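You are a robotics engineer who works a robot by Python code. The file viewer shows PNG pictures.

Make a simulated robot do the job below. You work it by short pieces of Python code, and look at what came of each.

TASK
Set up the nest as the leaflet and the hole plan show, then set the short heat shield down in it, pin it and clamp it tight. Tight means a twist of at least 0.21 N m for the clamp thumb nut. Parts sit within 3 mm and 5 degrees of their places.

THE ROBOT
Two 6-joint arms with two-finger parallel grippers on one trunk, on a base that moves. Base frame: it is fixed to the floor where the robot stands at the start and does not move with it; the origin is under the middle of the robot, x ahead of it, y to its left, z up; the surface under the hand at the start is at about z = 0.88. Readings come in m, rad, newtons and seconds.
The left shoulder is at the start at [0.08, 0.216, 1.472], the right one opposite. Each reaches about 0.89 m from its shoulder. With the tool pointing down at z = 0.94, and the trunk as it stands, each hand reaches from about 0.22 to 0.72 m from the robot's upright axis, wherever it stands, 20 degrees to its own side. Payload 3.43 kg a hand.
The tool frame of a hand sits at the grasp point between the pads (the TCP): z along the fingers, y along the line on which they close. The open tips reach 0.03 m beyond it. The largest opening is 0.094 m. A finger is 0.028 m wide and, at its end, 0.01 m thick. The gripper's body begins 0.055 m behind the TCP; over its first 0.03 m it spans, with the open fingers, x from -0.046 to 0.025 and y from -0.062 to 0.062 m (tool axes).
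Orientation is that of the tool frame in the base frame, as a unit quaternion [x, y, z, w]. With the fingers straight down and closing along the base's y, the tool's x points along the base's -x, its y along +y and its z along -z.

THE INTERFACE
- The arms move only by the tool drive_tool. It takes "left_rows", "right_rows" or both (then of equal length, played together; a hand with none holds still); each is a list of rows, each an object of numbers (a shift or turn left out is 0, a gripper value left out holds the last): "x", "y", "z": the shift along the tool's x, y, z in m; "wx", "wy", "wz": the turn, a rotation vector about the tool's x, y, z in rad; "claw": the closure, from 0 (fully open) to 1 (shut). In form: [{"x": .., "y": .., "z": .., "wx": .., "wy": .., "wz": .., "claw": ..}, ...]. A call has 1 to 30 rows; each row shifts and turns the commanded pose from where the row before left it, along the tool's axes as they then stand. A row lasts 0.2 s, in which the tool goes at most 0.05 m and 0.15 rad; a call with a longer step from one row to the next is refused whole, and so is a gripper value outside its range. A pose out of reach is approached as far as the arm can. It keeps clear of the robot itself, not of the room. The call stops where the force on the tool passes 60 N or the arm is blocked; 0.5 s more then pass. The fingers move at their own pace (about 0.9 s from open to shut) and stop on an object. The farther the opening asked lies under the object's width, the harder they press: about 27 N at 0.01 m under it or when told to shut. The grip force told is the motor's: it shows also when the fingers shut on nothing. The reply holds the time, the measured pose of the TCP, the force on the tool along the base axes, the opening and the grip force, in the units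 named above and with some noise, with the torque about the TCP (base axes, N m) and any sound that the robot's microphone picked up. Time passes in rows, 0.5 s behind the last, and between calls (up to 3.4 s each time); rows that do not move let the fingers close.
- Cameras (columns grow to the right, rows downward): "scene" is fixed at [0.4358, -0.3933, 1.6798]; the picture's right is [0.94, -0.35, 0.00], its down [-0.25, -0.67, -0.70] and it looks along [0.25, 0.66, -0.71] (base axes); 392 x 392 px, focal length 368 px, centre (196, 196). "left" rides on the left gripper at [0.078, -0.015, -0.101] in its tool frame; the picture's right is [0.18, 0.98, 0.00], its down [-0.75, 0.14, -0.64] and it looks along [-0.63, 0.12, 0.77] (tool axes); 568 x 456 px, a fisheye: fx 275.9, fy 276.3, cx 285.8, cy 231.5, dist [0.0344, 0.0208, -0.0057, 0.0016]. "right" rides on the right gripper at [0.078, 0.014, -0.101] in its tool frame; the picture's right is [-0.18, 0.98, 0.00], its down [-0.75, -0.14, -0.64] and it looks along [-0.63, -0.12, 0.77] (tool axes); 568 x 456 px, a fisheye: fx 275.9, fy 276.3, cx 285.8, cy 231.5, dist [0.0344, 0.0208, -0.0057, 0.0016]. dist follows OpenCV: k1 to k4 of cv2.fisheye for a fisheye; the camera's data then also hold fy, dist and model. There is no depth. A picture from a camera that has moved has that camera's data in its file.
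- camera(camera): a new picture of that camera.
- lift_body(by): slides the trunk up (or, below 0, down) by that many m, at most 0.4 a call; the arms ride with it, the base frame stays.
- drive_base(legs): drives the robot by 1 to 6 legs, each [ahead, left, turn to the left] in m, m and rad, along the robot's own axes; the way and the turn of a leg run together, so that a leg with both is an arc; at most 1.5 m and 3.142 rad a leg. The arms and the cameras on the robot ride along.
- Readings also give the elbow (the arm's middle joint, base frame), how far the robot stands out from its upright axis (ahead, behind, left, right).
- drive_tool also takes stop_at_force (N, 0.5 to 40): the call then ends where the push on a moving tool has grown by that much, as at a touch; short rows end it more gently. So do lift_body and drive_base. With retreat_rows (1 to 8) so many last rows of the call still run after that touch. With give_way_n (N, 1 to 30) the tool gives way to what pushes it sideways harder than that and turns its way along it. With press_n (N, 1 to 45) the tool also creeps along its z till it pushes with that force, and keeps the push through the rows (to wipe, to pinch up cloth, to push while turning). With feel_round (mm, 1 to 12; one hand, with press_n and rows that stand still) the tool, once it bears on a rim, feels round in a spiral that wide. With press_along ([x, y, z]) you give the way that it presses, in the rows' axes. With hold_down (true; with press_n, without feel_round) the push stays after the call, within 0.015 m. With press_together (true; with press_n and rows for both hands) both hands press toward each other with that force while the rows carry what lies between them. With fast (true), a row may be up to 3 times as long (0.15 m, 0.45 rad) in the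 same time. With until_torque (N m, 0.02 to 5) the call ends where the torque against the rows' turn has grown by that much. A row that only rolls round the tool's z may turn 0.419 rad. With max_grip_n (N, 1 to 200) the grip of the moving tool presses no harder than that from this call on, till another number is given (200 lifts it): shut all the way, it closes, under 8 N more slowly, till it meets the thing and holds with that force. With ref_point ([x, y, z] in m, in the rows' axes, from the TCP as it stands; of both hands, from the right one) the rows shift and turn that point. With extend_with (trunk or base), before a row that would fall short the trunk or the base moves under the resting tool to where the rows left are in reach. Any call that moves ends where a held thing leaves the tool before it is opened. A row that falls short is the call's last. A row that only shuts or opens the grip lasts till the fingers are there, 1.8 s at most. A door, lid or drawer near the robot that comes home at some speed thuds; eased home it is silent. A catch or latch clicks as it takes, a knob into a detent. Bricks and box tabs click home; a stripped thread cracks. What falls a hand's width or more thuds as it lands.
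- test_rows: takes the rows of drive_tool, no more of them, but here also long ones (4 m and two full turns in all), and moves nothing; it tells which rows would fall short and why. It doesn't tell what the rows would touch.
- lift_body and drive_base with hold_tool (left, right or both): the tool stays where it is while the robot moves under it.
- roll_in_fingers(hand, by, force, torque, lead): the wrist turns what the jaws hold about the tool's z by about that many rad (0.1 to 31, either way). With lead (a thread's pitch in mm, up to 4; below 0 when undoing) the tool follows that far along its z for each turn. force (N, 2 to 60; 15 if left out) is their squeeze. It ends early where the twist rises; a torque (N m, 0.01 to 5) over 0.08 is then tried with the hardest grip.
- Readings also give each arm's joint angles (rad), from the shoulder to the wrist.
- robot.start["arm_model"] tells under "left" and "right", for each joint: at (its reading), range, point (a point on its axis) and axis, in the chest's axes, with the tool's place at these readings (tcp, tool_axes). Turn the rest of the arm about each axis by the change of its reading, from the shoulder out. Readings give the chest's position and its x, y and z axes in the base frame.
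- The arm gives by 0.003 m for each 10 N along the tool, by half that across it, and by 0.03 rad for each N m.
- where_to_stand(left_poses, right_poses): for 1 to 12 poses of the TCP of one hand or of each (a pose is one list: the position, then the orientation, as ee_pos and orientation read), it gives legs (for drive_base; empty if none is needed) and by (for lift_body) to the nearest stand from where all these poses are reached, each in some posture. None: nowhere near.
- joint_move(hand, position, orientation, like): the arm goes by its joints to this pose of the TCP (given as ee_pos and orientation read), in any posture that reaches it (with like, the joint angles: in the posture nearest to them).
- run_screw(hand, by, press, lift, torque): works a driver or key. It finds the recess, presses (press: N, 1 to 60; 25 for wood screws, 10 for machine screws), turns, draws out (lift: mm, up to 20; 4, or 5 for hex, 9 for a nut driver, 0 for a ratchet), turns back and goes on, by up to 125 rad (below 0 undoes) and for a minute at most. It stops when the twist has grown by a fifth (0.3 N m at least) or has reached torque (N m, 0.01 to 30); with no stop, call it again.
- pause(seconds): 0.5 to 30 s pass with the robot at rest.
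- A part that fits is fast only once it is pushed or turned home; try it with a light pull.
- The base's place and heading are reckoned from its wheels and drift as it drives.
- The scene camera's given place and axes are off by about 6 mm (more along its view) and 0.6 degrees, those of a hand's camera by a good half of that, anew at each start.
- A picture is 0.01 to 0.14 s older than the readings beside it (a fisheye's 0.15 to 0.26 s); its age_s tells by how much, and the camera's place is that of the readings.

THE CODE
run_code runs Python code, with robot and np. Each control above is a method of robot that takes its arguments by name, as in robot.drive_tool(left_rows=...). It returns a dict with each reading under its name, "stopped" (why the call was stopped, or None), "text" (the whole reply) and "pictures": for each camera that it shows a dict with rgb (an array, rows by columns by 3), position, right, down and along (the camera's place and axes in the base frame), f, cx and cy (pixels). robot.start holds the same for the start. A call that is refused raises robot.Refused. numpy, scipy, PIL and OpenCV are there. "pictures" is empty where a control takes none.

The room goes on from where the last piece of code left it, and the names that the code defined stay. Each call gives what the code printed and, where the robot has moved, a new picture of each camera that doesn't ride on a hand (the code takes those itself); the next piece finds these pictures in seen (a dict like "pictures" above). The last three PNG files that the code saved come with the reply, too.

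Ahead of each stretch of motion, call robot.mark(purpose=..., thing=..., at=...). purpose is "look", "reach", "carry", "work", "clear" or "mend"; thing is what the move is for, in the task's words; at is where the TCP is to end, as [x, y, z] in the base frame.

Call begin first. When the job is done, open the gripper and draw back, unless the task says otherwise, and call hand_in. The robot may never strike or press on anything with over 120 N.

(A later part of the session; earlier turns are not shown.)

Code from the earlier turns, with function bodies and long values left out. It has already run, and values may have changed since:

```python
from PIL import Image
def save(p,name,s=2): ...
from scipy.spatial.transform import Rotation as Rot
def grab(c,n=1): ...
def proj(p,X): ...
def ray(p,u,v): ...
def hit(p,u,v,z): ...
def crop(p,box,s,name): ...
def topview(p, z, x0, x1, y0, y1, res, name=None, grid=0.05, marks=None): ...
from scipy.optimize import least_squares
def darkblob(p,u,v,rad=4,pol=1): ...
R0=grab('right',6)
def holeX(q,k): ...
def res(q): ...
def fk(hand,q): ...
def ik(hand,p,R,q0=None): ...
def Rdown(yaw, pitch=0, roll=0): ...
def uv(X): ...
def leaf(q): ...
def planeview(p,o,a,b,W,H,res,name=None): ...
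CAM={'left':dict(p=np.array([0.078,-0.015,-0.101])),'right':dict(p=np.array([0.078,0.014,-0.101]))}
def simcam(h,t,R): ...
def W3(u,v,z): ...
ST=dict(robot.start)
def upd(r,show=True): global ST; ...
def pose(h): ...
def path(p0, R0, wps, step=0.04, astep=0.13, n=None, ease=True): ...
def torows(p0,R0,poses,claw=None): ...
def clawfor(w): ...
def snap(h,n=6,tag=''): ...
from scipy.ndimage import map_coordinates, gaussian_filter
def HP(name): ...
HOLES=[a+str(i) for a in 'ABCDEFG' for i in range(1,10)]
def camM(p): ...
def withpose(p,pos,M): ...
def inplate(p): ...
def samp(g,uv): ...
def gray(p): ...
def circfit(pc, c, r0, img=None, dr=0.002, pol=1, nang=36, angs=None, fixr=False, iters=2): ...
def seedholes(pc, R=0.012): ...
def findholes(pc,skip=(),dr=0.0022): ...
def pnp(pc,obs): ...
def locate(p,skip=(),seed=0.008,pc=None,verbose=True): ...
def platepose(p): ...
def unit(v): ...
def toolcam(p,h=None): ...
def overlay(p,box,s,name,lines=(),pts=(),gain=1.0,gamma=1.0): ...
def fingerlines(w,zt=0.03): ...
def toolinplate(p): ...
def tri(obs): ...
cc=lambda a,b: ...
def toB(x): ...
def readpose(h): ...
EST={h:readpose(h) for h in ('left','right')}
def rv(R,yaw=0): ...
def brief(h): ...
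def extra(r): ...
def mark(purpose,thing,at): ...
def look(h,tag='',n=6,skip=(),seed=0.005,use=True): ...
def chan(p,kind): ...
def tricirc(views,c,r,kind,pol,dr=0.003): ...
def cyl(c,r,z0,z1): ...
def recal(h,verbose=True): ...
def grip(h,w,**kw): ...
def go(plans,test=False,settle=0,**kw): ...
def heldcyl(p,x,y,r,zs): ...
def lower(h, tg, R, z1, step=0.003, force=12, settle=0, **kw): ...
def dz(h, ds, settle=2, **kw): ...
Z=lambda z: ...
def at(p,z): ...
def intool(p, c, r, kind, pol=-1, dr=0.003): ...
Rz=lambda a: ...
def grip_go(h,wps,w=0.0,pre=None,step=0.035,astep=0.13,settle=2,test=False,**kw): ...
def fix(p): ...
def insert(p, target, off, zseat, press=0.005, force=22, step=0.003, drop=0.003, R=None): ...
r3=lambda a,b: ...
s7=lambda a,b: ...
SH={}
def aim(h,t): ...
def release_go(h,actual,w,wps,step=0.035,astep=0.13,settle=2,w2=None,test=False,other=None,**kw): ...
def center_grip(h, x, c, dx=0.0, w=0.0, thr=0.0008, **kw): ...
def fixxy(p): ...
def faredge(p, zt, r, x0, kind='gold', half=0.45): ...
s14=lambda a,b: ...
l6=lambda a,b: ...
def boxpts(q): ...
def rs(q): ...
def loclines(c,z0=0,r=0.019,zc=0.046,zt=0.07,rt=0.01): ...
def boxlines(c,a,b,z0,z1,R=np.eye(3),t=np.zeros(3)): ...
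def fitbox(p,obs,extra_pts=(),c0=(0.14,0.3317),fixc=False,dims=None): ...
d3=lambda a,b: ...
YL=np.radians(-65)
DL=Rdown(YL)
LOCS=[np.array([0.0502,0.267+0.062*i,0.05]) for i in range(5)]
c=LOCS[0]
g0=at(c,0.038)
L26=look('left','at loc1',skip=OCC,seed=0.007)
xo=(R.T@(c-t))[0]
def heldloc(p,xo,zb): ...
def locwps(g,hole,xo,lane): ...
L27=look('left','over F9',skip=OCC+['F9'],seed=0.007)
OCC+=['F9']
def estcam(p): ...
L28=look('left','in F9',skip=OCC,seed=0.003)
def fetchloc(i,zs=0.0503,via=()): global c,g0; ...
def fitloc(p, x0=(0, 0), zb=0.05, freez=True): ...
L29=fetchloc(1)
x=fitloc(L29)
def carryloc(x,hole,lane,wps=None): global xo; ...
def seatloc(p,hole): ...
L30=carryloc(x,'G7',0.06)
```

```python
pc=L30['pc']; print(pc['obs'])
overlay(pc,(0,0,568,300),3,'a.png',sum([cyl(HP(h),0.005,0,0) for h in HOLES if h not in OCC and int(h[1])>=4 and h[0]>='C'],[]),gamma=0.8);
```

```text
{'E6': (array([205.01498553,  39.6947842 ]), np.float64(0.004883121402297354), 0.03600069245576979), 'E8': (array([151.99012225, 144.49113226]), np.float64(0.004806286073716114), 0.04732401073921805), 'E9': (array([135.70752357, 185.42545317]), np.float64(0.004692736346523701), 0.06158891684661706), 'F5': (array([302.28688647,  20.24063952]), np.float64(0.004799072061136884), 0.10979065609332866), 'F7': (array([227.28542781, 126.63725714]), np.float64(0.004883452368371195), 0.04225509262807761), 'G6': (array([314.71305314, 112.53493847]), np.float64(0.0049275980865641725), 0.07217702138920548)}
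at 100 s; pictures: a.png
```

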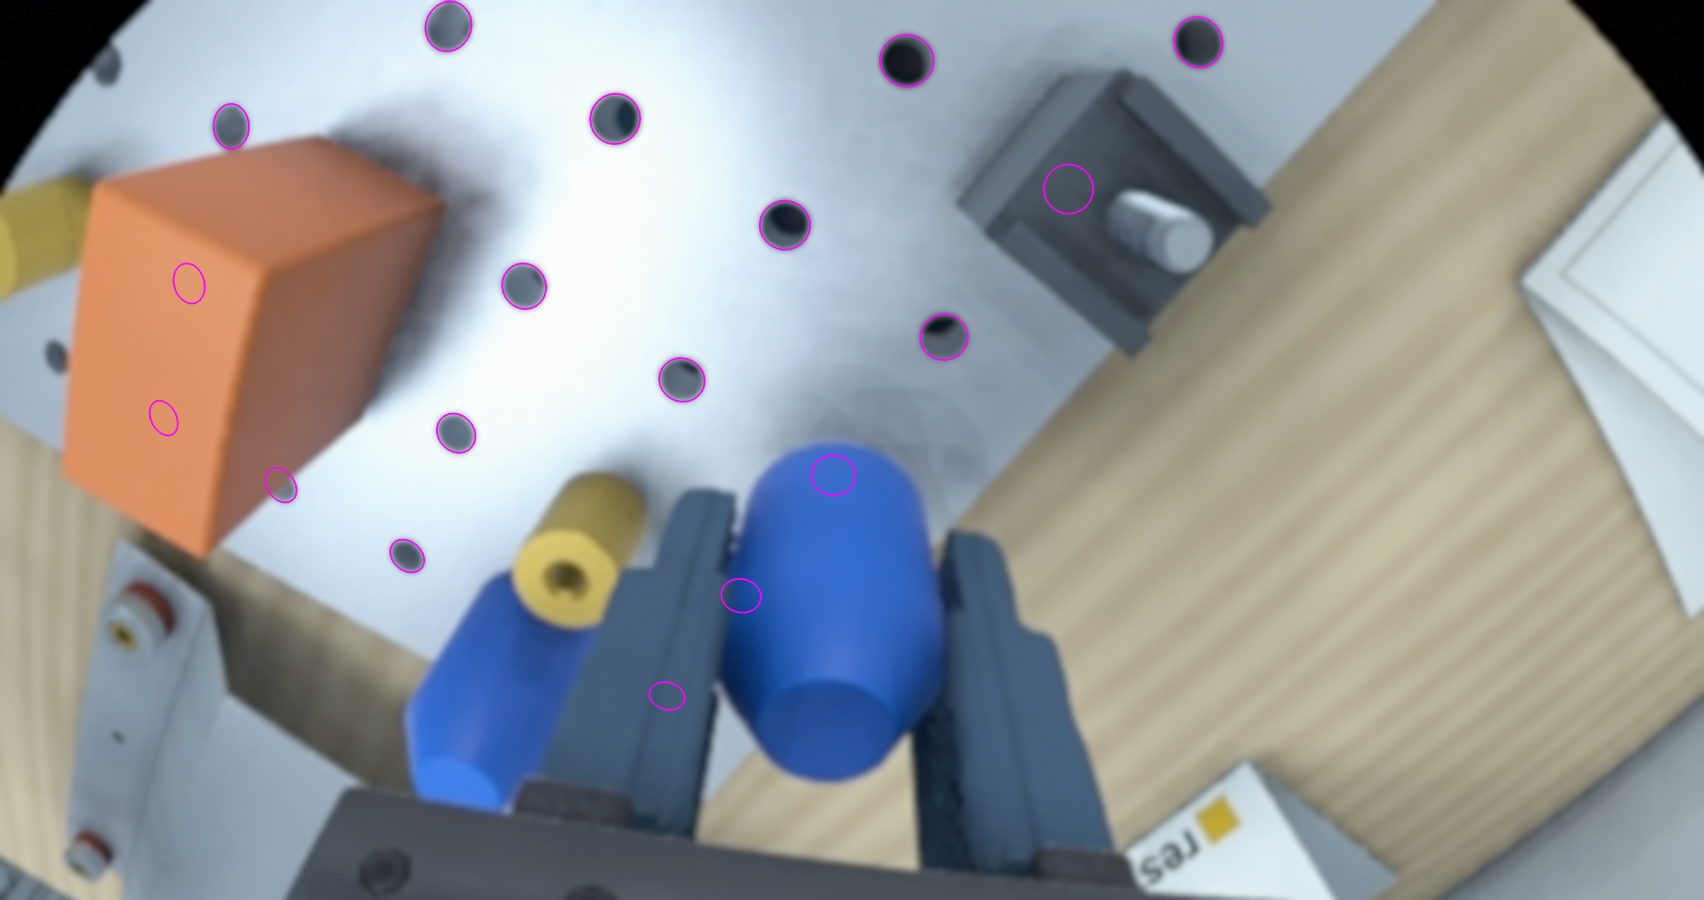

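```python
def findholes(pc,skip=(),dr=0.0022):
    out={}; g=gray(pc); an=np.linspace(0,2*np.pi,16,endpoint=False); ring=np.stack([np.cos(an),np.sin(an),0*an],1); A=np.c_[np.ones(16),ring[:,:2]]
    for h in HOLES:
        if h in skip or h in ('A5','G5'): continue
        X=HP(h); q=proj(pc,X+ring*0.0066)
        if q[:,0].min()<2 or q[:,0].max()>566 or q[:,1].min()<1 or q[:,1].max()>453: continue
        if np.hypot(q[:,0]-284,q[:,1]-228).max()>314: continue
        f=circfit(pc,X,0.0047,dr=dr)
        if f is None: continue
        c,r,e,gm=f
        q=proj(pc,c+ring*0.0071); o=samp(g,q); i=samp(g,proj(pc,c+ring*0.002)); dev=(o-A@np.linalg.lstsq(A,o,rcond=None)[0]).std()
        if o.min()<90 or dev>7 or o.mean()-i.mean()<18 or not(0.0037<r<0.0055) or e>0.3: continue
        out[h]=(proj(pc,c)[0],r,e)
    return out
L30=look('left','over G7',skip=OCC+['G7'],seed=0.004); assert len(L30['pc']['obs'])>=8
L31=seatloc(L30,'G7')
```

```text
over G7 9 holes; tool [121.05 -79.48  73.57] rot [-0.0041  0.0125 -1.1243] | -est [ 1.28  0.03 -1.43] [0.0031 0.0121 0.0102] | -read [ 1.9  2.7 -1.3] [0.0005 0.009  0.0037]
  locator in tool [-1.48  0.41 51.05] rms 0.26
  tip [120.6 -79.8  10.3] correct [-0.62 -0.24]
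left read [120.2 -81.   49.2] rot [ 0.     0.004 -1.128] | -est [-0.2 -1.3  5. ] F [-2.2 -1.5  7.1] T [0.04 0.02 0.01] w 0.0366 g 26.8 chest 1.5067 t 103.0 stop None
in G7 7 holes; tool [119.45 -79.75  48.25] rot [-0.002  -0.0043 -1.1244] | -est [-0.98 -0.04  4.01] [-0.0038 -0.0024  0.0101] | -read [-0.7  1.3 -0.9] [-0.0063 -0.0056  0.0036]
at 103 s; pictures: scene, a.png
```

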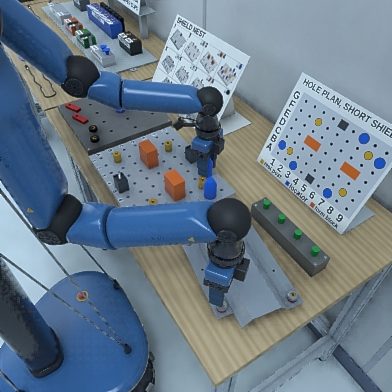

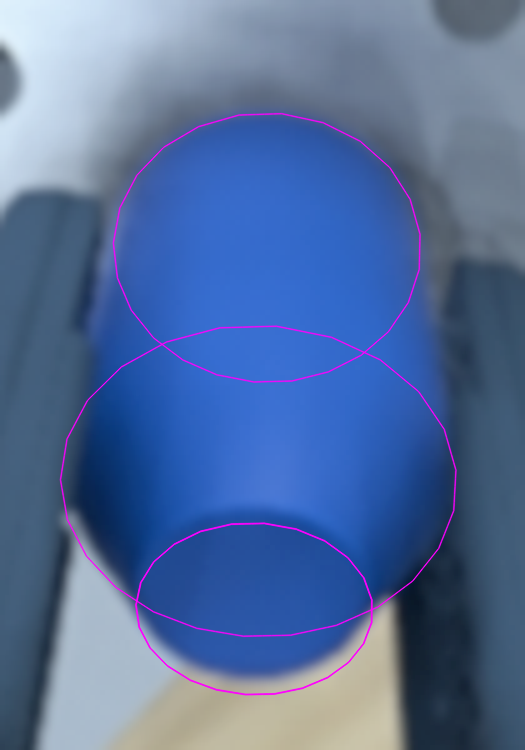

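```python
def doloc(i,hole,lane,prev,wps=None):
    fixxy(prev); zs=readpose('left')[0][2]
    p=fetchloc(i,zs); x=fitloc(p); assert abs(x[0])<0.006 and abs(x[1])<0.005
    q=carryloc(x,hole,lane,wps); assert len(q['pc']['obs'])>=7
    return seatloc(q,hole)
L32=doloc(2,'A7',-0.06,L31)
```

```text
left read [ 47.4 388.   40. ] rot [ 0.007  0.004 -1.129] | -est [-1.6 -1.2  4.6] F [-0.1  0.3 -0.2] T [0.   0.02 0.  ] w 0.0584 g 0.1 chest 1.5078 t 107.3 stop None
  locator in tool [-0.78 -0.06 53.05] rms 0.67
left read [ 47.5 388.1  39.5] rot [ 0.007  0.006 -1.128] | -est [-3.1 -3.1  1.5] F [0.  0.1 0.8] T [ 0.01 -0.    0.  ] w 0.0362 g 26.8 chest 1.5077 t 108.5 stop None
left read [-120.4  -85.4   77.3] rot [ 0.007  0.006 -1.128] | -est [-1.6 -6.7 -0.3] F [-0.7 -0.1 -1.3] T [-0.   -0.02  0.01] w 0.0364 g 27.0 chest 1.5077 t 112.4 stop None
over A7 20 holes; tool [-120.07  -80.89   75.92] rot [ 6.0000e-04  5.8000e-03 -1.1261e+00] | -est [-0.07 -0.88  0.92] [0.0034 0.0043 0.0083] | -read [ 0.3  4.5 -1.4] [-0.005   0.0033  0.0019]
  locator in tool [-1.76  0.44 53.92] rms 0.88
  tip [-119.9  -81.4    9.8] correct [-0.11  1.39]
left read [-119.5  -82.9   50.4] rot [ 0.007  0.004 -1.128] | -est [ 0.6 -3.4  3.3] F [-0.4 -1.4  7.8] T [ 0.06  0.03 -0.02] w 0.0364 g 26.9 chest 1.5078 t 114.9 stop None
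in A7 18 holes; tool [-120.21  -79.78   50.47] rot [ 3.0000e-04  1.5000e-03 -1.1265e+00] | -est [-0.03 -0.28  3.34] [0.001  0.0011 0.008 ] | -read [-0.7  3.1  0.1] [-0.0062  0.0017  0.0015]
at 115 s; pictures: scene, a.png
```

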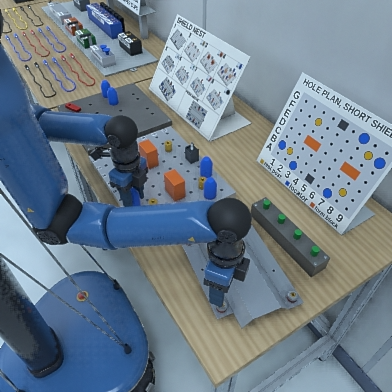

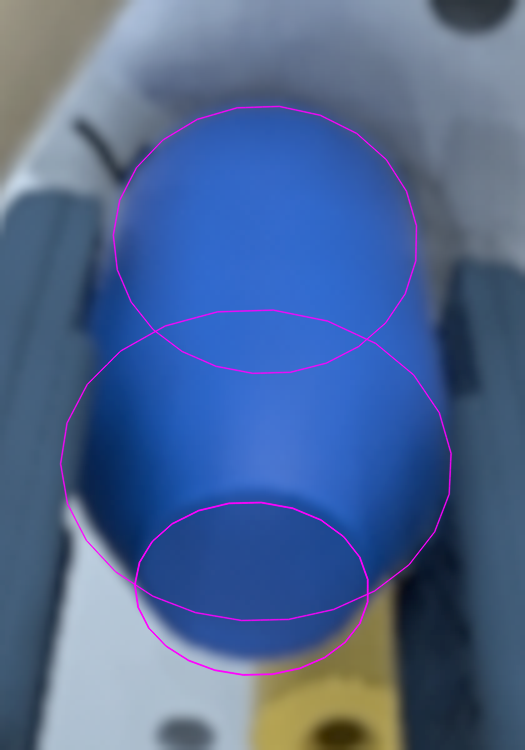

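```python
L33=doloc(3,'A3',-0.06,L32,wps=[(0.036,0.41,0.1),(-0.05,0.22,0.114)])
```

```text
left read [ 45.6 450.6  38.4] rot [ 0.005  0.004 -1.129] | -est [-3.3 -0.8  3.3] F [0.9 0.2 0.1] T [0.03 0.01 0.01] w 0.0583 g 0.0 chest 1.5078 t 119.6 stop None
  locator in tool [-1.68e+00  3.00e-02  5.28e+01] rms 0.62
left read [ 47.7 450.3  38.9] rot [ 0.005  0.004 -1.129] | -est [-2.5 -3.7  0.9] F [-0.9  0.5 -0.1] T [-0.01 -0.03 -0.02] w 0.0361 g 26.9 chest 1.5078 t 121.0 stop None
left read [-120.8   76.6   75.4] rot [ 0.005  0.004 -1.126] | -est [-1.4 -5.1 -1.7] F [ 0.3  0.  -0.4] T [-0.    0.03  0.  ] w 0.0361 g 26.8 chest 1.5078 t 124.1 stop None
over A3 13 holes; tool [-120.75   81.43   75.3 ] rot [ 8.0000e-04  6.4000e-03 -1.1263e+00] | -est [-0.38  0.63  0.3 ] [0.0039 0.0047 0.0081] | -read [ 0.1  4.8 -0.1] [-0.0017  0.0041 -0.0001]
  locator in tool [-2.03  0.3  52.79] rms 0.64
  tip [-120.5   80.7   10.3] correct [ 0.48 -0.7 ]
left read [-121.7   76.1   51.4] rot [ 0.007  0.004 -1.128] | -est [-1.4 -4.6  5.4] F [-1.5  1.8 12.7] T [ 0.07  0.06 -0.01] w 0.0361 g 26.4 chest 1.5059 t 126.7 stop None
in A3 14 holes; tool [-120.41   80.48   49.64] rot [ 1.1000e-03  1.3000e-03 -1.1263e+00] | -est [-0.14 -0.24  3.65] [0.0016 0.0004 0.0081] | -read [ 1.3  4.4 -1.8] [-0.0056  0.001   0.0017]
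at 127 s; pictures: scene, a.png
```

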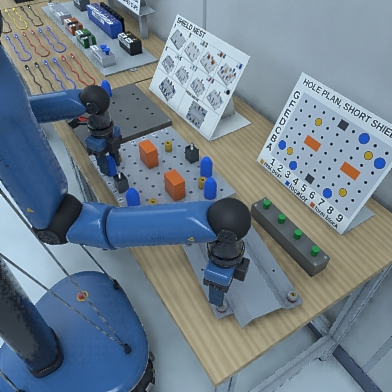

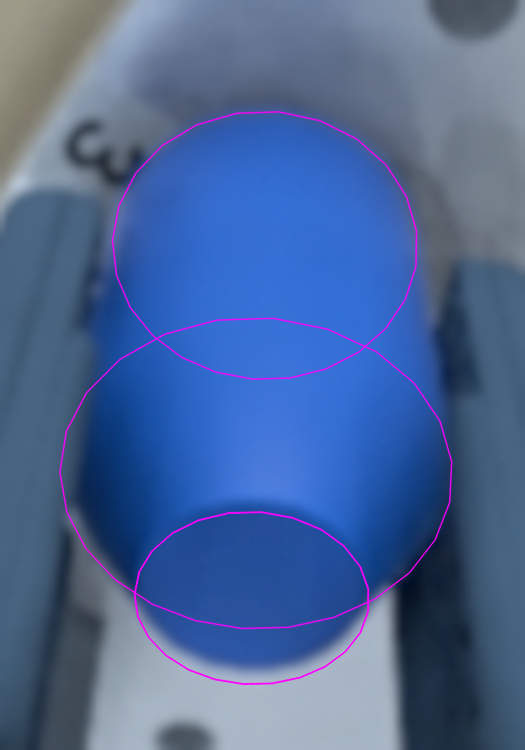

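```python
L34=doloc(4,'B1',-0.06,L33,wps=[(0.036,0.475,0.095),(-0.035,0.29,0.105)])
```

```text
left read [ 45.  509.5  38.8] rot [ 0.007  0.004 -1.128] | -est [-4.1 -4.3  3.2] F [ 0.9 -0.1  0.1] T [-0.01 -0.01 -0.02] w 0.0583 g 0.1 chest 1.5065 t 131.0 stop None
  locator in tool [-0.2   1.63 52.08] rms 0.46
left read [ 46.5 510.7  39.1] rot [ 0.007  0.006 -1.126] | -est [-3.9 -3.7  1.1] F [-0.3  0.3  1. ] T [ 0.05 -0.02  0.01] w 0.0363 g 26.5 chest 1.5065 t 132.3 stop None
left read [-82.6 155.6  74.3] rot [ 7.000e-03  1.000e-03 -1.126e+00] | -est [-3.7 -4.8 -2.7] F [ 0.5 -0.2 -1. ] T [-0.01 -0.01 -0.01] w 0.036 g 26.8 chest 1.5065 t 135.2 stop None
over B1 7 holes; tool [-80.35 160.44  74.21] rot [-4.0000e-04  6.0000e-03 -1.1267e+00] | -est [-0.6   0.98 -0.79] [0.0027 0.005  0.0077] | -read [ 2.3  4.8 -0.1] [-0.0033  0.0072 -0.0005]
  locator in tool [-1.52  0.39 52.66] rms 0.61
  tip [-80.3 160.1   9.3] correct [ 0.32 -0.09]
left read [-81.7 156.2  50.9] rot [ 0.007  0.004 -1.126] | -est [-1.7 -4.1  5. ] F [-0.8  1.1  8.5] T [ 0.04  0.07 -0.01] w 0.036 g 26.6 chest 1.5057 t 137.8 stop None
in B1 7 holes; tool [-79.67 159.74  49.6 ] rot [ 0.0032  0.0016 -1.1259] | -est [ 0.36 -0.61  3.73] [ 0.0033 -0.0004  0.0086] | -read [ 2.1  3.5 -1.3] [-0.0038  0.0002  0.0003]
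at 138 s; pictures: scene, a.png
```

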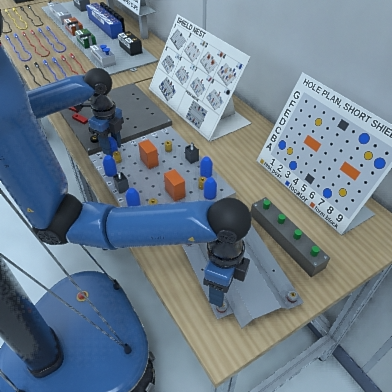

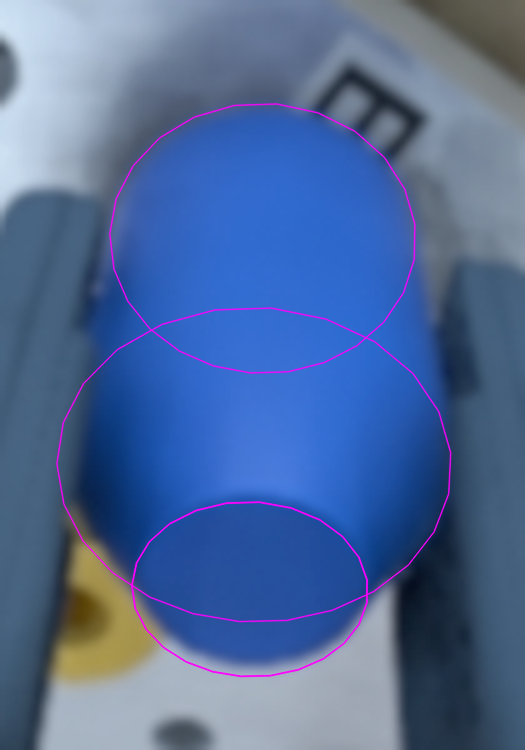

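```python
R5=snap('right',12,'over shield boss'); print(readpose('right')[0],rv(readpose('right')[1],np.radians(-55)))
# shield model in nest axes, z from the flange's top face
SM=dict(F3=[.08,.08,.018],F8=[.08,-.12,.018],B2=[-.08,.12,.018],B8=[-.08,-.12,.018],hF=[.08,-.03,0],hB=[-.08,.04,0],cF3=[.1,.1,0],nF3=[.06,.1,0],sF=[.06,.14,0],tF=[.035,.14,.026],cF8=[.1,-.14,0],cB2=[-.1,.14,0],cB8=[-.1,-.14,0],tF8=[.035,-.14,.026],tB8=[-.035,-.14,.026],tB=[-.035,.14,.026])
SM={k:np.array(v) for k,v in SM.items()}
mp=dict(bossNL='F8',bossNR='F3',bossFR='B2',holeN='hF',holeF='hB',cNL='cF8',cNR='cF3',baseNR='sF',topNL='tF8',topFL='tB8',topFR='tB')
o=least_squares(lambda q:np.concatenate([Rz(q[3])@SM[b]+q[:3]-SH[a] for a,b in mp.items()])*1000,[0.007,-0.387,-0.02,np.pi-0.175]); print(o.x,o.fun.round(1).reshape(-1,3)); SQ=o.x
def shieldlines(t,R):
    L=[[[.06,.1,0],[.1,.1,0],[.1,-.14,0],[.06,-.14,0],[.035,-.14,.026],[-.035,-.14,.026],[-.06,-.14,0],[-.1,-.14,0],[-.1,.14,0],[-.06,.14,0],[-.035,.14,.026],[.035,.14,.026],[.06,.14,0],[.06,-.14,0]],[[.035,.14,.026],[.035,-.14,.026]],[[-.035,.14,.026],[-.035,-.14,.026]]]
    L=[np.concatenate([np.linspace(l[i],l[i+1],5) for i in range(len(l)-1)]) for l in L]
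    for k in ('F3','F8','B2','B8'): L+=cyl(SM[k],0.006,0.018,0.018)[:1]+cyl(SM[k],0.012,0,0.018)
    for k in ('hF','hB'): L+=cyl(SM[k],0.003,0,0)[:1]
    return [np.array(l)@R.T+t for l in L]
ob={'F3':(572/2,323.5/2),'hF':(753/2,77/2),'hB':(880.5/2,427.5/2),'cF3':(505/2,318/2),'nF3':(585/2,365/2),'sF':(536/2,430/2),'tF':(580/2,488/2),'B8':(1133/2,215/2)}
for k in ('hF','hB'): ob[k]=darkblob(R5,*ob[k],5.5 if k=='hF' else 3.5)[:2]
def campnp(p,pts,pc0=None,wr=0.01):
    pc=pc0 or estcam(p); M0=camM(pc); p0=pc['position']; X=np.array([a for a,b in pts]); Y=np.array([b for a,b in pts])
    mk=lambda x:withpose(pc,p0+x[:3],Rot.from_rotvec(x[3:]).as_matrix()@M0)
    o=least_squares(lambda x:np.r_[(proj(mk(x),X)-Y).ravel(),0.3*x[3:]/wr],np.zeros(6),loss='soft_l1',f_scale=0.5,x_scale=1e-3); print(o.fun[:-3].round(1))
    p['pc']=mk(o.x); p['pc'].setdefault('obs',{}); t,R=toolinplate(p); print('tool',(t*1000).round(1),Rot.from_matrix(R@EST[p['hand']][1].T).as_rotvec().round(4)); return p['pc']
campnp(R5,[(Rz(SQ[3])@SM[k]+SQ[:3],v) for k,v in ob.items()])
overlay(R5['pc'],(200,0,568,300),4,'a.png',shieldlines(SQ[:3],Rz(SQ[3])))
a=overlay(R5['pc'],(260,130,315,190),12,None); b=overlay(L30['pc'],(20,180,75,240),12,None); Image.fromarray(np.hstack([a,b])).save('b.png')
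overlay(R0['pc'],(195,225,250,275),14,'c.png');
```

```text
[-0.08573339 -0.44884299  0.0848    ] [0.00221268 0.01053832 0.00211313]
[ 0.00769734 -0.38707102 -0.0204618   2.97006798] [[ 0.  -0.3  0.2]
 [ 0.6 -0.3 -0.3]
 [ 0.5  0.  -0. ]
 [ 0.2  0.1 -0.1]
 [ 0.5  0.2 -0.2]
 [-0.1  0.4  0.1]
 [-0.6  0.8  0.2]
 [-0.2  0.4 -0.1]
 [-0.5 -0.2  0.5]
 [-0.  -0.   0.2]
 [-0.3 -1.1 -0.4]]
[ 0.9  0.2 -0.8 -0.3 -0.4 -0.1  0.1 -0.3  0.3  0.3 -0.4 -0.7  0.1  0.8
  0.2  0.1]
tool [ -86.7 -447.1   85. ] [0.0088 0.0111 0.0062]
at 138 s; pictures: a.png, b.png, c.png
```

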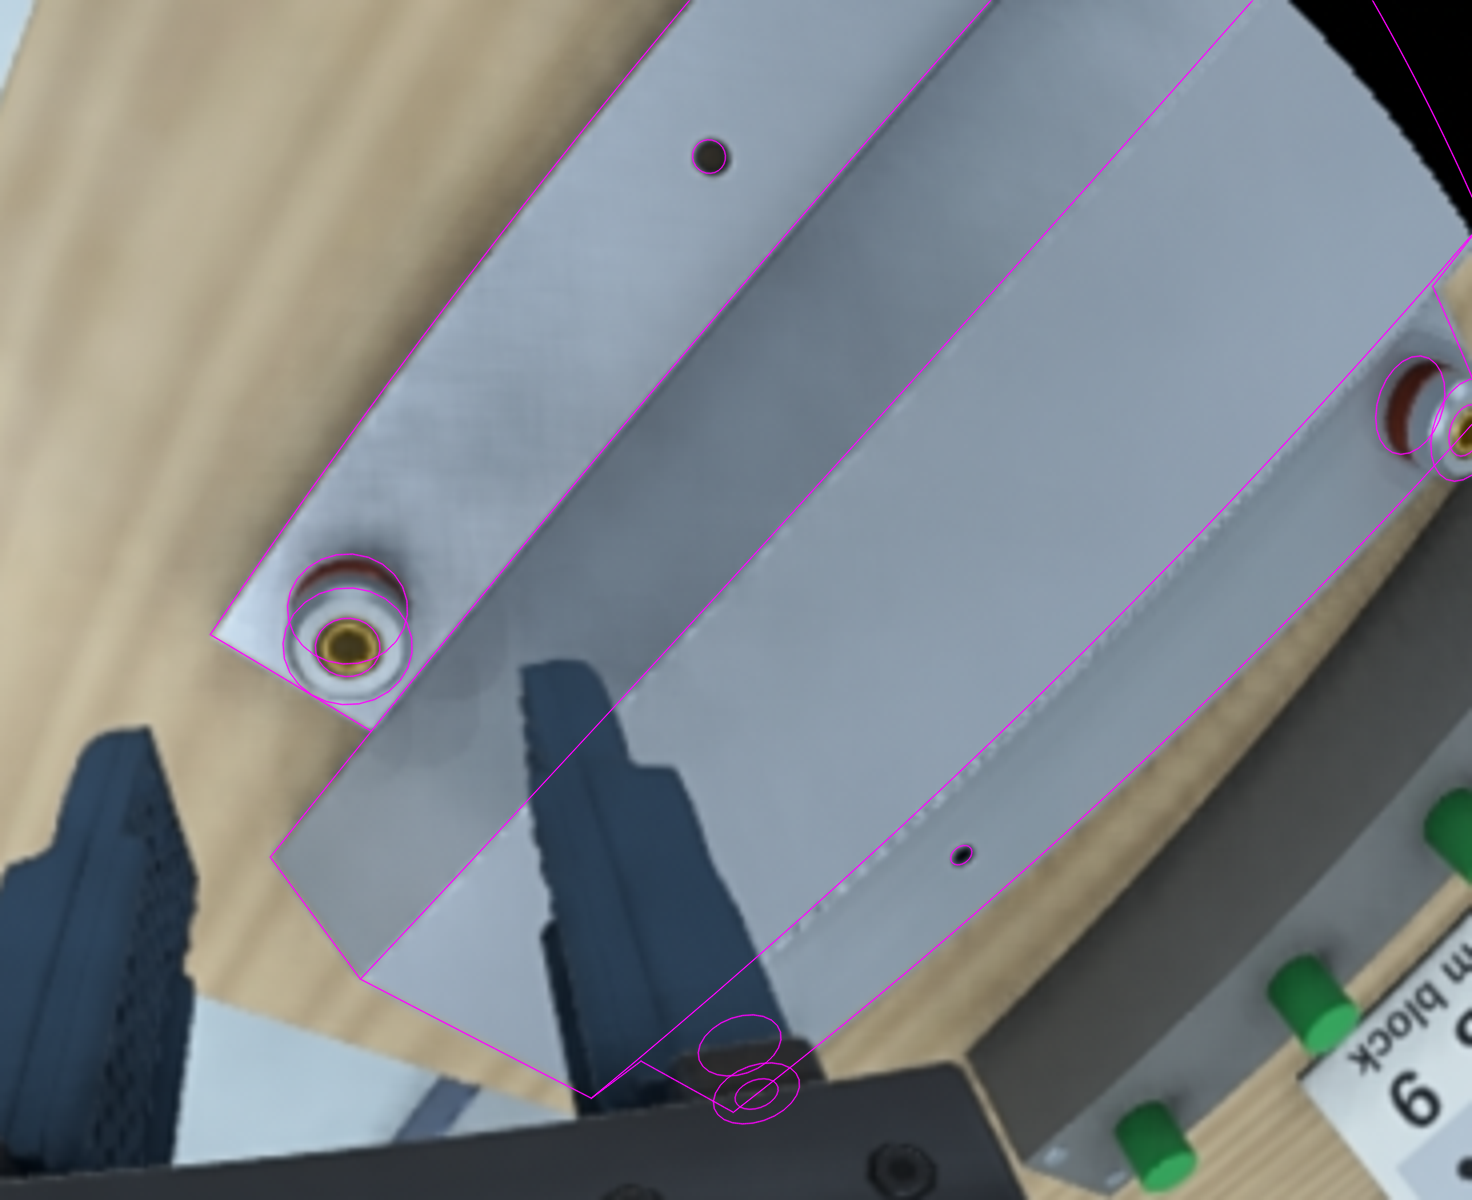

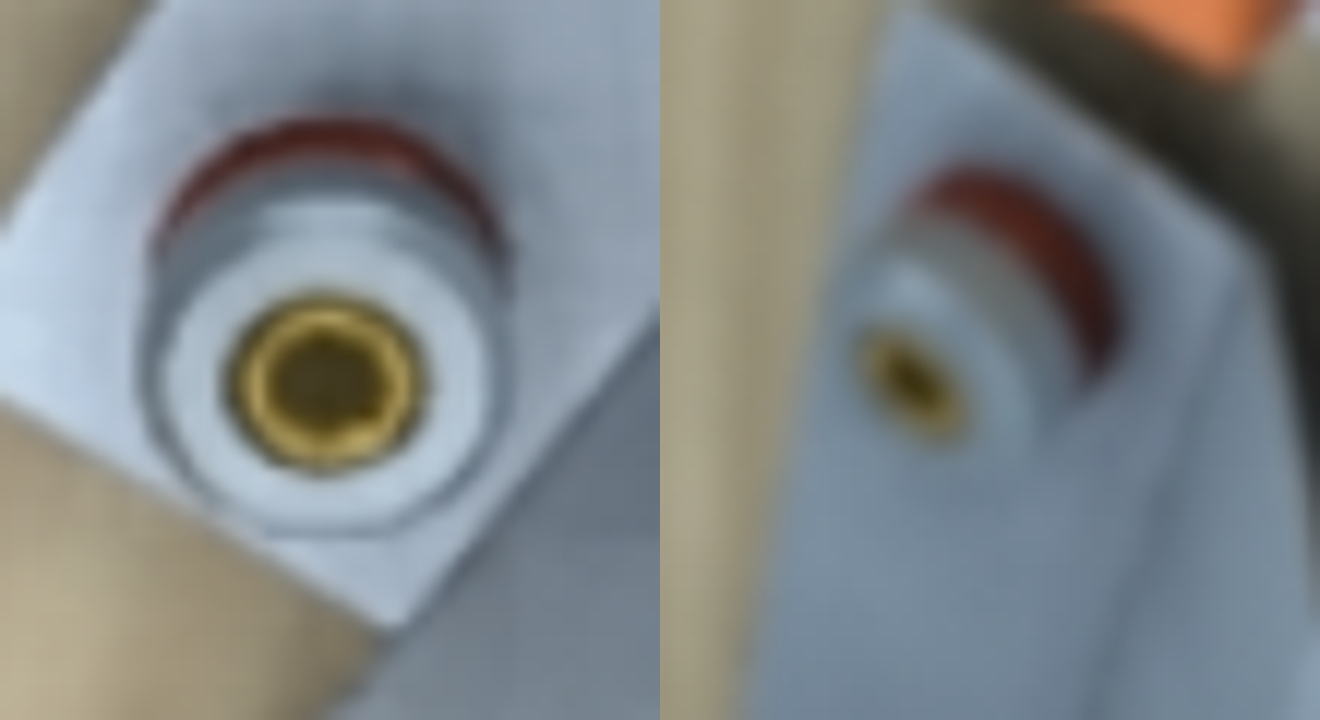

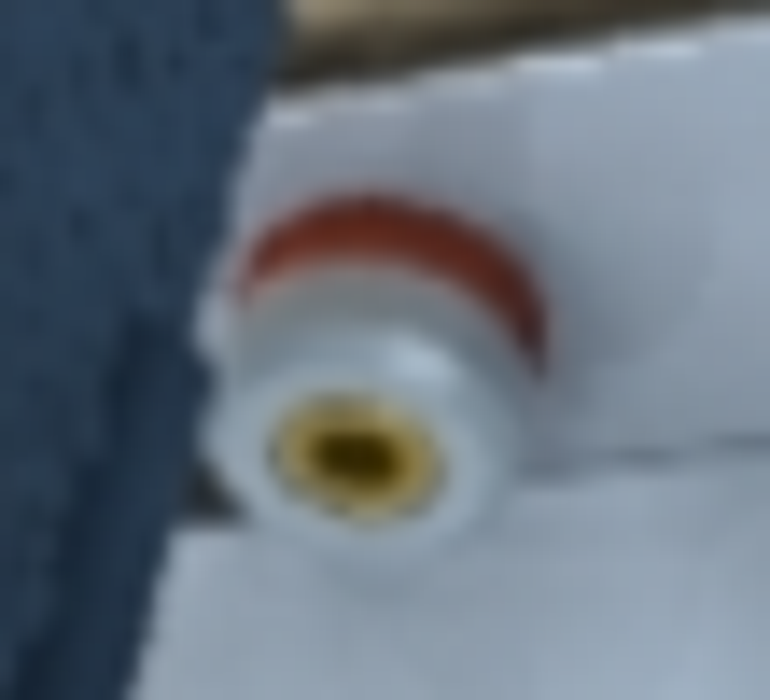

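```python
t,R=toolinplate(R5)
Rc=Rot.from_rotvec([0.006,0.010,0.004]).as_matrix()@EST['right'][1]   # best guess of the commanded orientation
EST['right']=(t,Rc)
YS=np.radians(-54.3); DS=Rdown(YS); BOSS=Rz(SQ[3])@SM['F3']+SQ[:3]; ZF=SQ[2]
gs=at(BOSS-DS@[-0.007,0,0],ZF+0.03+0.009); print(BOSS,gs)
fixxy(L34); p0=EST['left'][0]
RW=Rdown(np.radians(-78),0.7)
wps=[(at(p0,0.088),DL),(at(p0+[0,0.03,0],0.113),Rdown(YL-0.03,0.1)),(np.array([-0.07,0.31,0.125]),RW)]
oth=dict(wps=[(at(gs,0.05),DS),(gs,DS)],claw=clawfor(0.032))
release_go('left',0.0497,0.058,wps,other=oth,test=True)
mark('reach','short heat shield',gs)
release_go('left',0.0497,0.058,wps,other=oth)
L35=look('left','watch nest',skip=OCC,seed=0.007); R6=snap('right',10,'at boss')
save(L35,'a.png')
overlay(estcam(R6),(200,0,568,300),4,'b.png',shieldlines(SQ[:3],Rz(SQ[3])));
```

```text
[-0.0847835  -0.45224229 -0.0024618 ] [-0.08886829 -0.4465577   0.0185382 ]
13 left hand would fall short: row 9, 10, 11 (row 9: joint 5 at its end (1 is at the shoulder); short by 0.006 m and 0.035 rad; no clear posture reaches the last pose from here; it does with the base 0.0 m ahead and 0.1 to the left; it does with the tool turned by [0.227, -0.052, 0.122] rad about the base axes; with extend_with the robot looks for a place from which the rows are in reach)
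['left hand out of reach, approached as far as the arm can: row 9 (row 9: joint 5 at its end (1 is at the shoulder); short by 0.005 m and 0.017 rad)']
left read [-77.1 271.3 124.7] rot [-0.34  -0.439 -1.266] | -est [ -7.1 -38.7  -0.3] F [-0.   0.7  0.7] T [0.05 0.01 0.01] w 0.0584 g 0.1 chest 1.5066 t 140.6 stop None
right read [ -86.5 -449.3   29.6] rot [-0.003 -0.008 -0.947] | -est [ 2.3 -2.7 11.1] F [-0.   1.2  0.1] T [ 0.01 -0.    0.04] w 0.0316 g 0.1 chest 1.5066 t 140.6 stop None
few holes 0
at 141 s; pictures: scene, a.png, b.png
```

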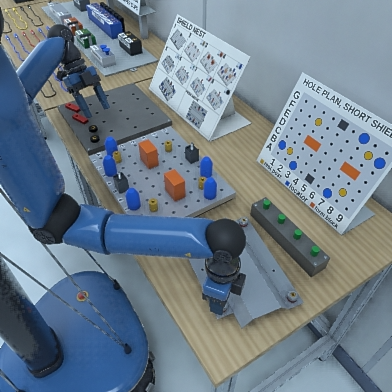

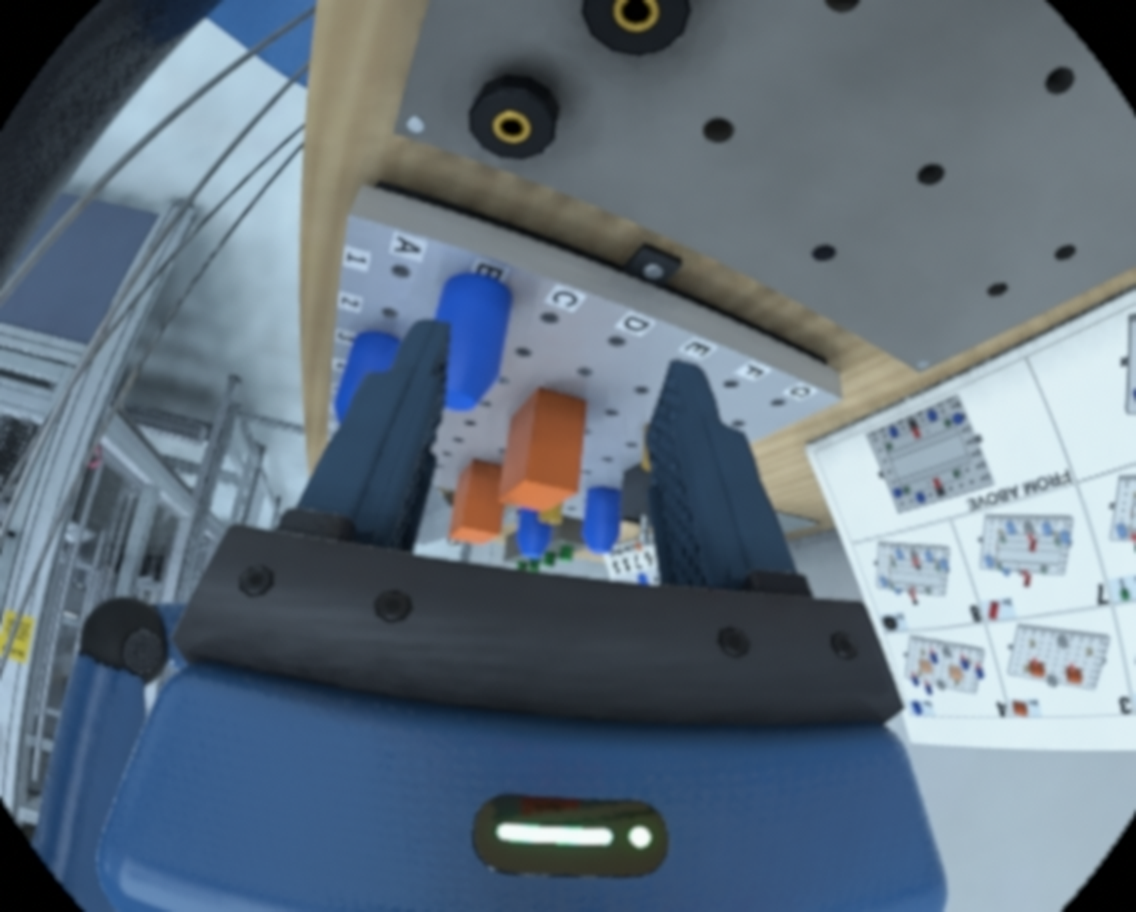

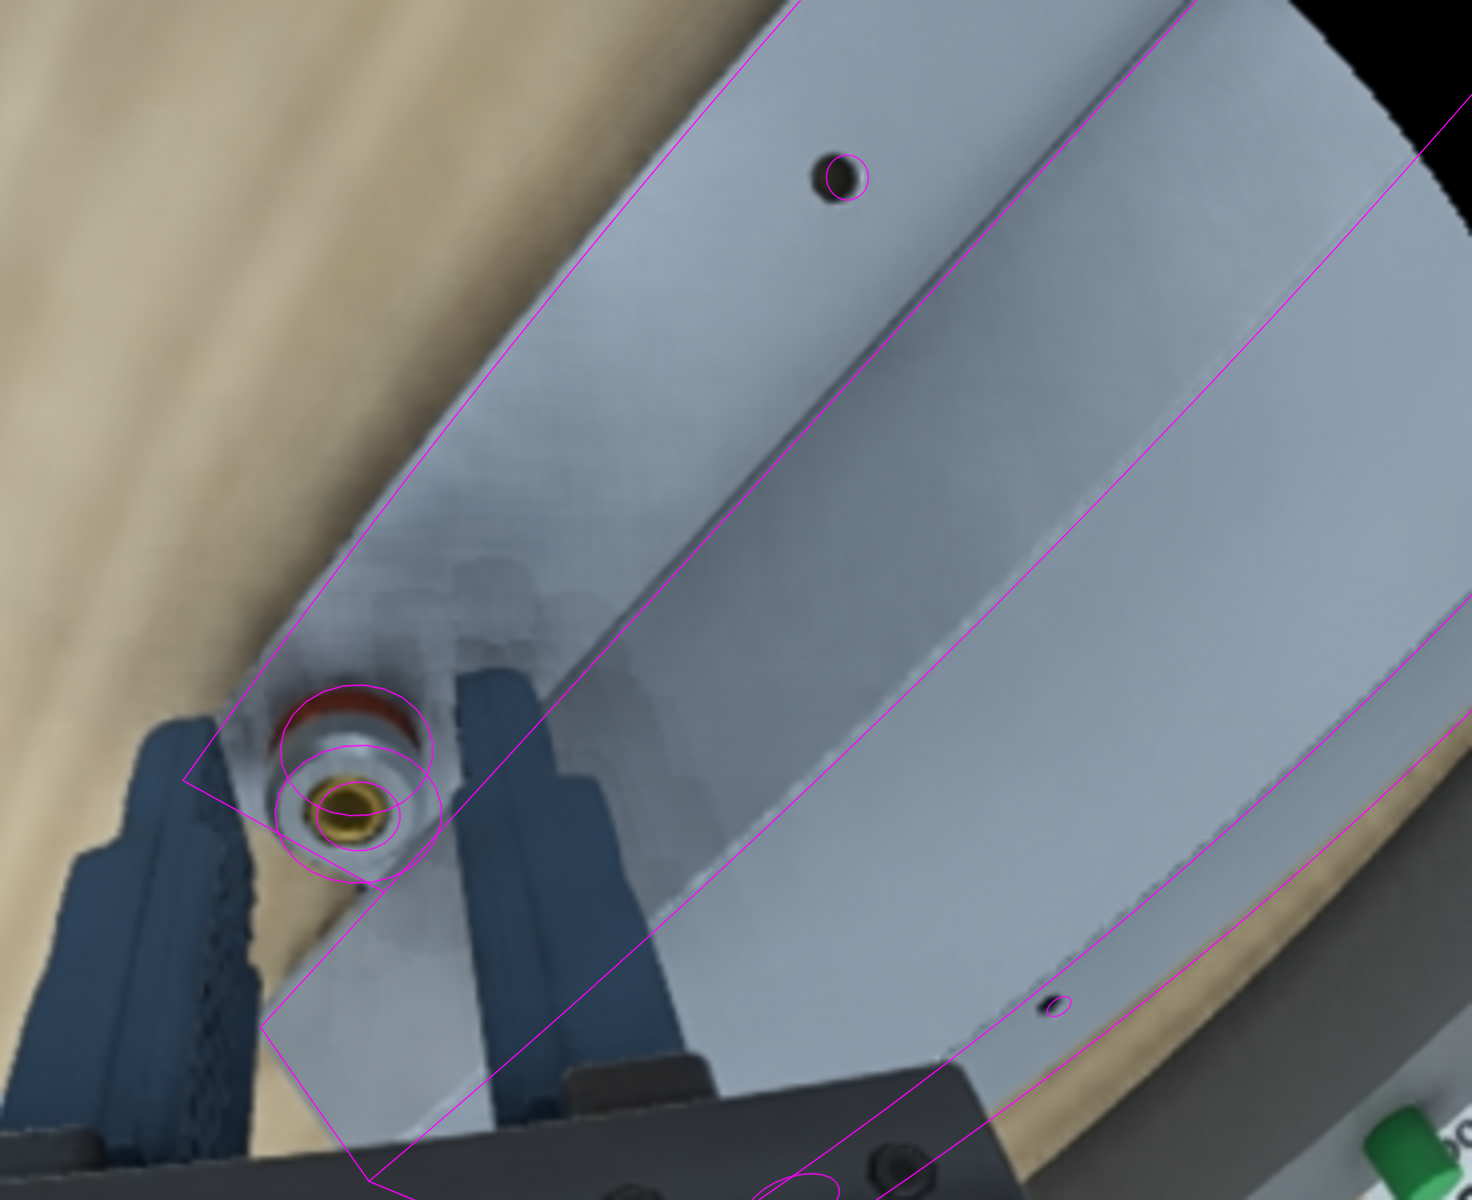

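```python
EST['left']=readpose('left')
def brass(p,pc,c,dr=0.002):
    f=circfit(pc,c,0.0058,chan(p,'orange'),dr=dr,pol=-1,iters=3); return proj(pc,f[0])[0] if f else None
EDG=[([.1,.045,0],[.1,-.12,0],1),([.06,.03,0],[.06,-.12,0],2),([.035,.05,.026],[.035,-.08,.026],3),([.058,.14,.002],[.042,.14,.019],1),([-.1,.05,0],[-.1,-.03,0],1),([-.035,.05,.026],[-.035,-.03,.026],1)]
def fitshield(p,t0,R0,pts,edges=EDG,prior=0.05,win=4,verbose=True):
    # pose (t,R) of the shield in the tool frame from blobs and edges
    pc=toolcam(p); g=gaussian_filter(gray(p),0.6); F=SM['F3']; x=np.zeros(6)
    def T(x,X): R=Rot.from_rotvec(x[3:]).as_matrix()@R0; return (np.atleast_2d(X)-F)@R.T+(R0@F+t0)+x[:3]
    E=[]
    for it in range(4):
        def f(y): return np.r_[np.concatenate([2*(proj(pc,T(y,SM[k]))[0]-v) for k,v in pts.items()]),[(proj(pc,T(y,X))[0]-e)@n*0.5 for X,e,n in E],y[3:]/prior]
        o=least_squares(f,x,loss='soft_l1',f_scale=0.3,x_scale=1e-3); x=o.x
        if it==3: break
        E=[]
        for a,b,kind in edges:
            for s in np.linspace(0,1,10):
                X=np.array(a)*(1-s)+np.array(b)*s; q,q2=proj(pc,T(x,[X,X+1e-3*unit(np.array(b)-a)])); d=unit(q2-q); n=np.array([-d[1],d[0]])
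                if not(6<q[0]<562 and 6<q[1]<450): continue
                ss=np.linspace(-win,win,33); I=sum(samp(g,q+ss[:,None]*n+k*d) for k in(-2,-1,0,1,2))/5; G=np.abs(np.gradient(I))
                if kind==2: G=np.clip(np.gradient(np.gradient(gaussian_filter(I,2))),0,None)*8
                if G.max()<0.5: continue
                w=np.clip(G-0.7*G.max(),0,None); E.append((X,q+n*(w*ss).sum()/w.sum(),n))
        win=2.5
    R=Rot.from_rotvec(x[3:]).as_matrix()@R0; t=T(x,[0,0,0])[0]
    if verbose: print('  boss in tool',((R@F+t)*1000).round(2),'turn',x[3:].round(4),'edges',len(E),'rms',np.sqrt(np.mean(o.fun**2)).round(2),o.fun[:2*len(pts)].round(1))
    return t,R
t,R=readpose('right'); RS0=DS.T@Rz(SQ[3]); TS0=DS.T@(SQ[:3]-t)
pts={'F3':(200+346/4,810/4),'hF':darkblob(R6,200+835/4,177/4,7.5)[:2],'hB':darkblob(R6,200+1049/4,1005/4,4)[:2],'sF':(200+261/4,1013/4)}
ts,Rs=fitshield(R6,TS0,RS0,pts)
overlay(toolcam(R6),(200,0,568,300),4,'b.png',shieldlines(ts,Rs));
print(Rot.from_matrix(R@DS.T).as_rotvec(), Rot.from_matrix(Rz(SQ[3])@Rs.T@DS.T).as_rotvec(), Rz(SQ[3])@(-Rs.T@ts)+SQ[:3])
```

```text
boss in tool [-6.86 -1.77 33.69] turn [-0.0072  0.0032  0.0044] edges 49 rms 0.79 [ 0.1  0.4  0.2 -0.  -0.1  0.7 -4.8  2.9]
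[-0.00606309 -0.00558595  0.00066298] [-0.00682859  0.00400098  0.0043539 ] [-0.0872432  -0.44542403  0.03119065]
at 141 s; pictures: b.png
```

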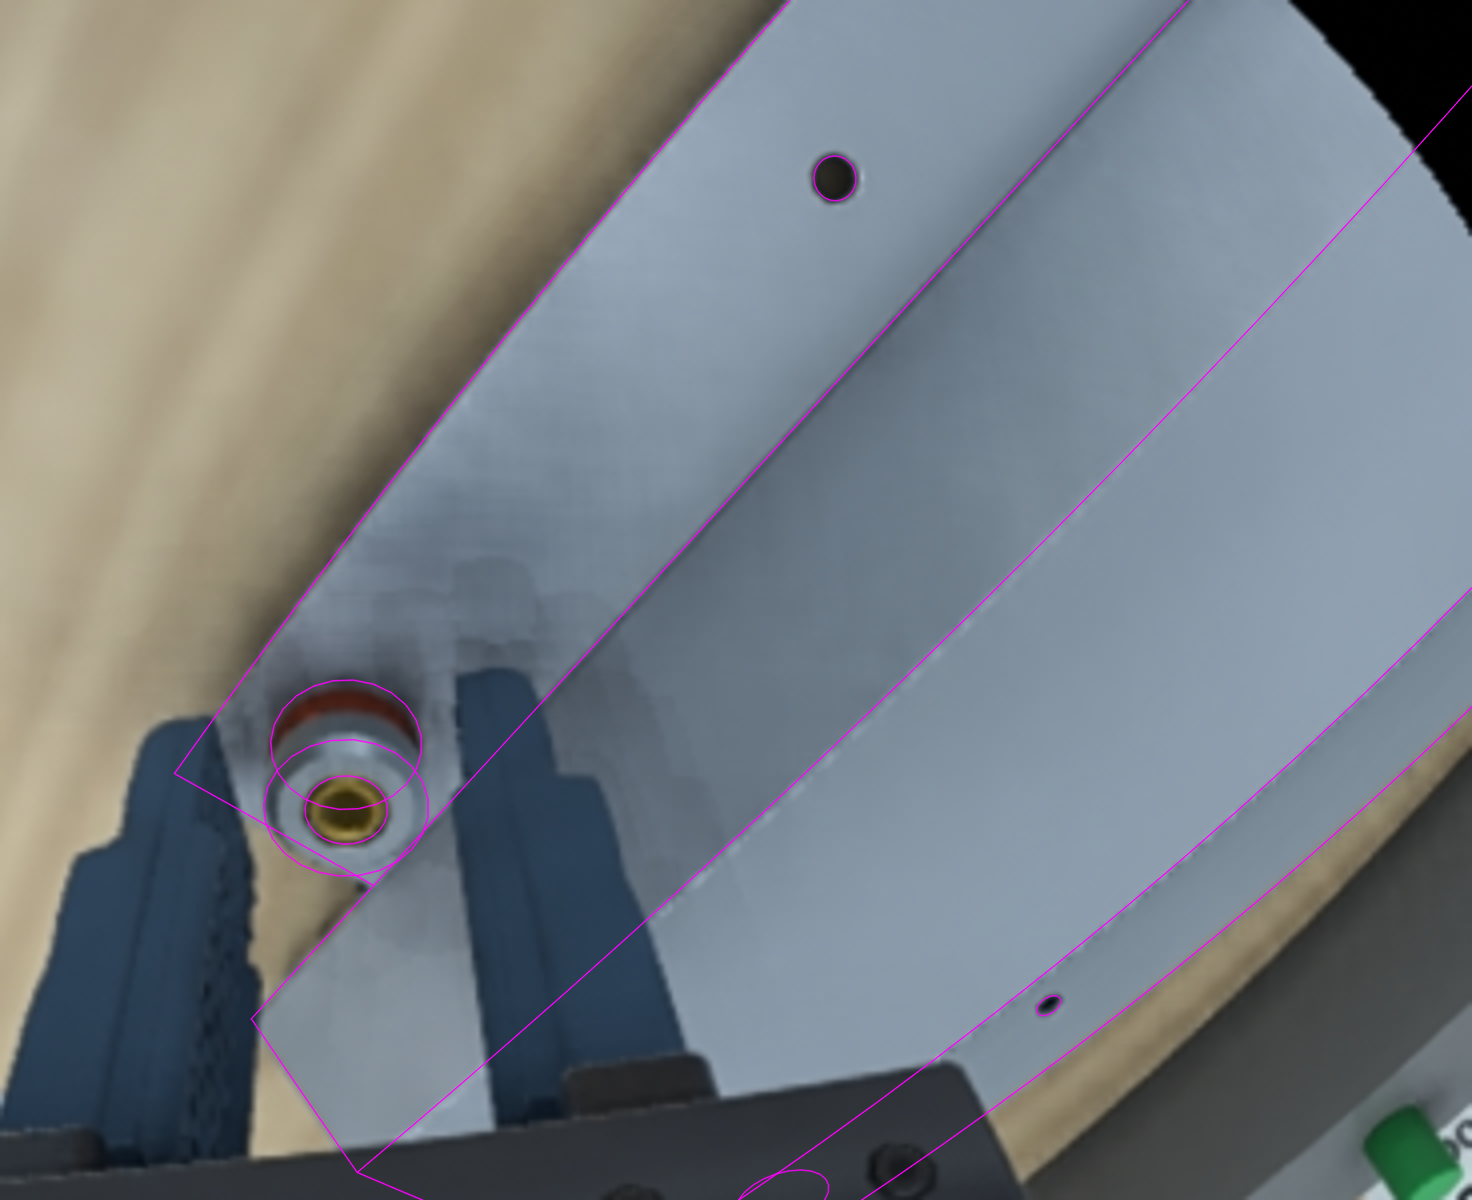

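```python
EST['right']=(np.array([-0.0872,-0.4454,0.0297]),DS)
gs=at(BOSS-DS@[-0.007,0.0005,0],ZF+0.03+0.0032)
mark('reach','short heat shield',gs)
lower('right',gs,DS,0.026,step=0.003,force=6,settle=2)
R7=snap('right',10,'around boss')
def shieldpts(p,t,R,keys=('hF','hB')):
    pc=toolcam(p); out={}
    for k in keys:
        q=proj(pc,R@SM[k]+t)[0]; g=gaussian_filter(gray(p),1.5); u,v=int(q[0]),int(q[1]); w=14
        sub=g[max(v-w,0):v+w+1,max(u-w,0):u+w+1]; j,i=np.unravel_index(sub.argmin(),sub.shape)
        out[k]=darkblob(p,max(u-w,0)+i+0.5,max(v-w,0)+j+0.5,8.5 if k=='hF' else 4)[:2]
    c=R@SM['F3']+t; f=circfit(pc,c,0.0056,chan(p,'orange'),dr=0.003,pol=-1,iters=4); out['F3']=proj(pc,f[0])[0]
    return out
t0=ts+np.array([0,0.0023,-0.0183]); ts,Rs=fitshield(R7,t0,Rs,shieldpts(R7,t0,Rs),EDG[:3]+EDG[4:])
overlay(toolcam(R7),(200,0,568,300),4,'b.png',shieldlines(ts,Rs));
```

```text
["stopped in row 7 (right hand): the force on the tool changed by as much as was asked; the commanded pose now lies on the row's line, as far along as the tool got"]
right read [ -87.  -450.3   16.6] rot [-0.001 -0.01  -0.947] | -est [ 2.3 -3.5  3.9] F [-1.3  0.5  0.8] T [ 0.01 -0.02  0.  ] w 0.0316 g 0.1 chest 1.5072 t 142.6 stop stopped in row 7 (right hand): the force on the tool changed by as much as was asked; the commanded pose now lies on the row's line, as far along as the tool got
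  boss in tool [-6.61  1.26 19.47] turn [ 0.0024  0.0058 -0.0026] edges 38 rms 0.23 [0.3 0.2 0.4 0.5 0.  0.1]
at 143 s; pictures: scene, b.png
```

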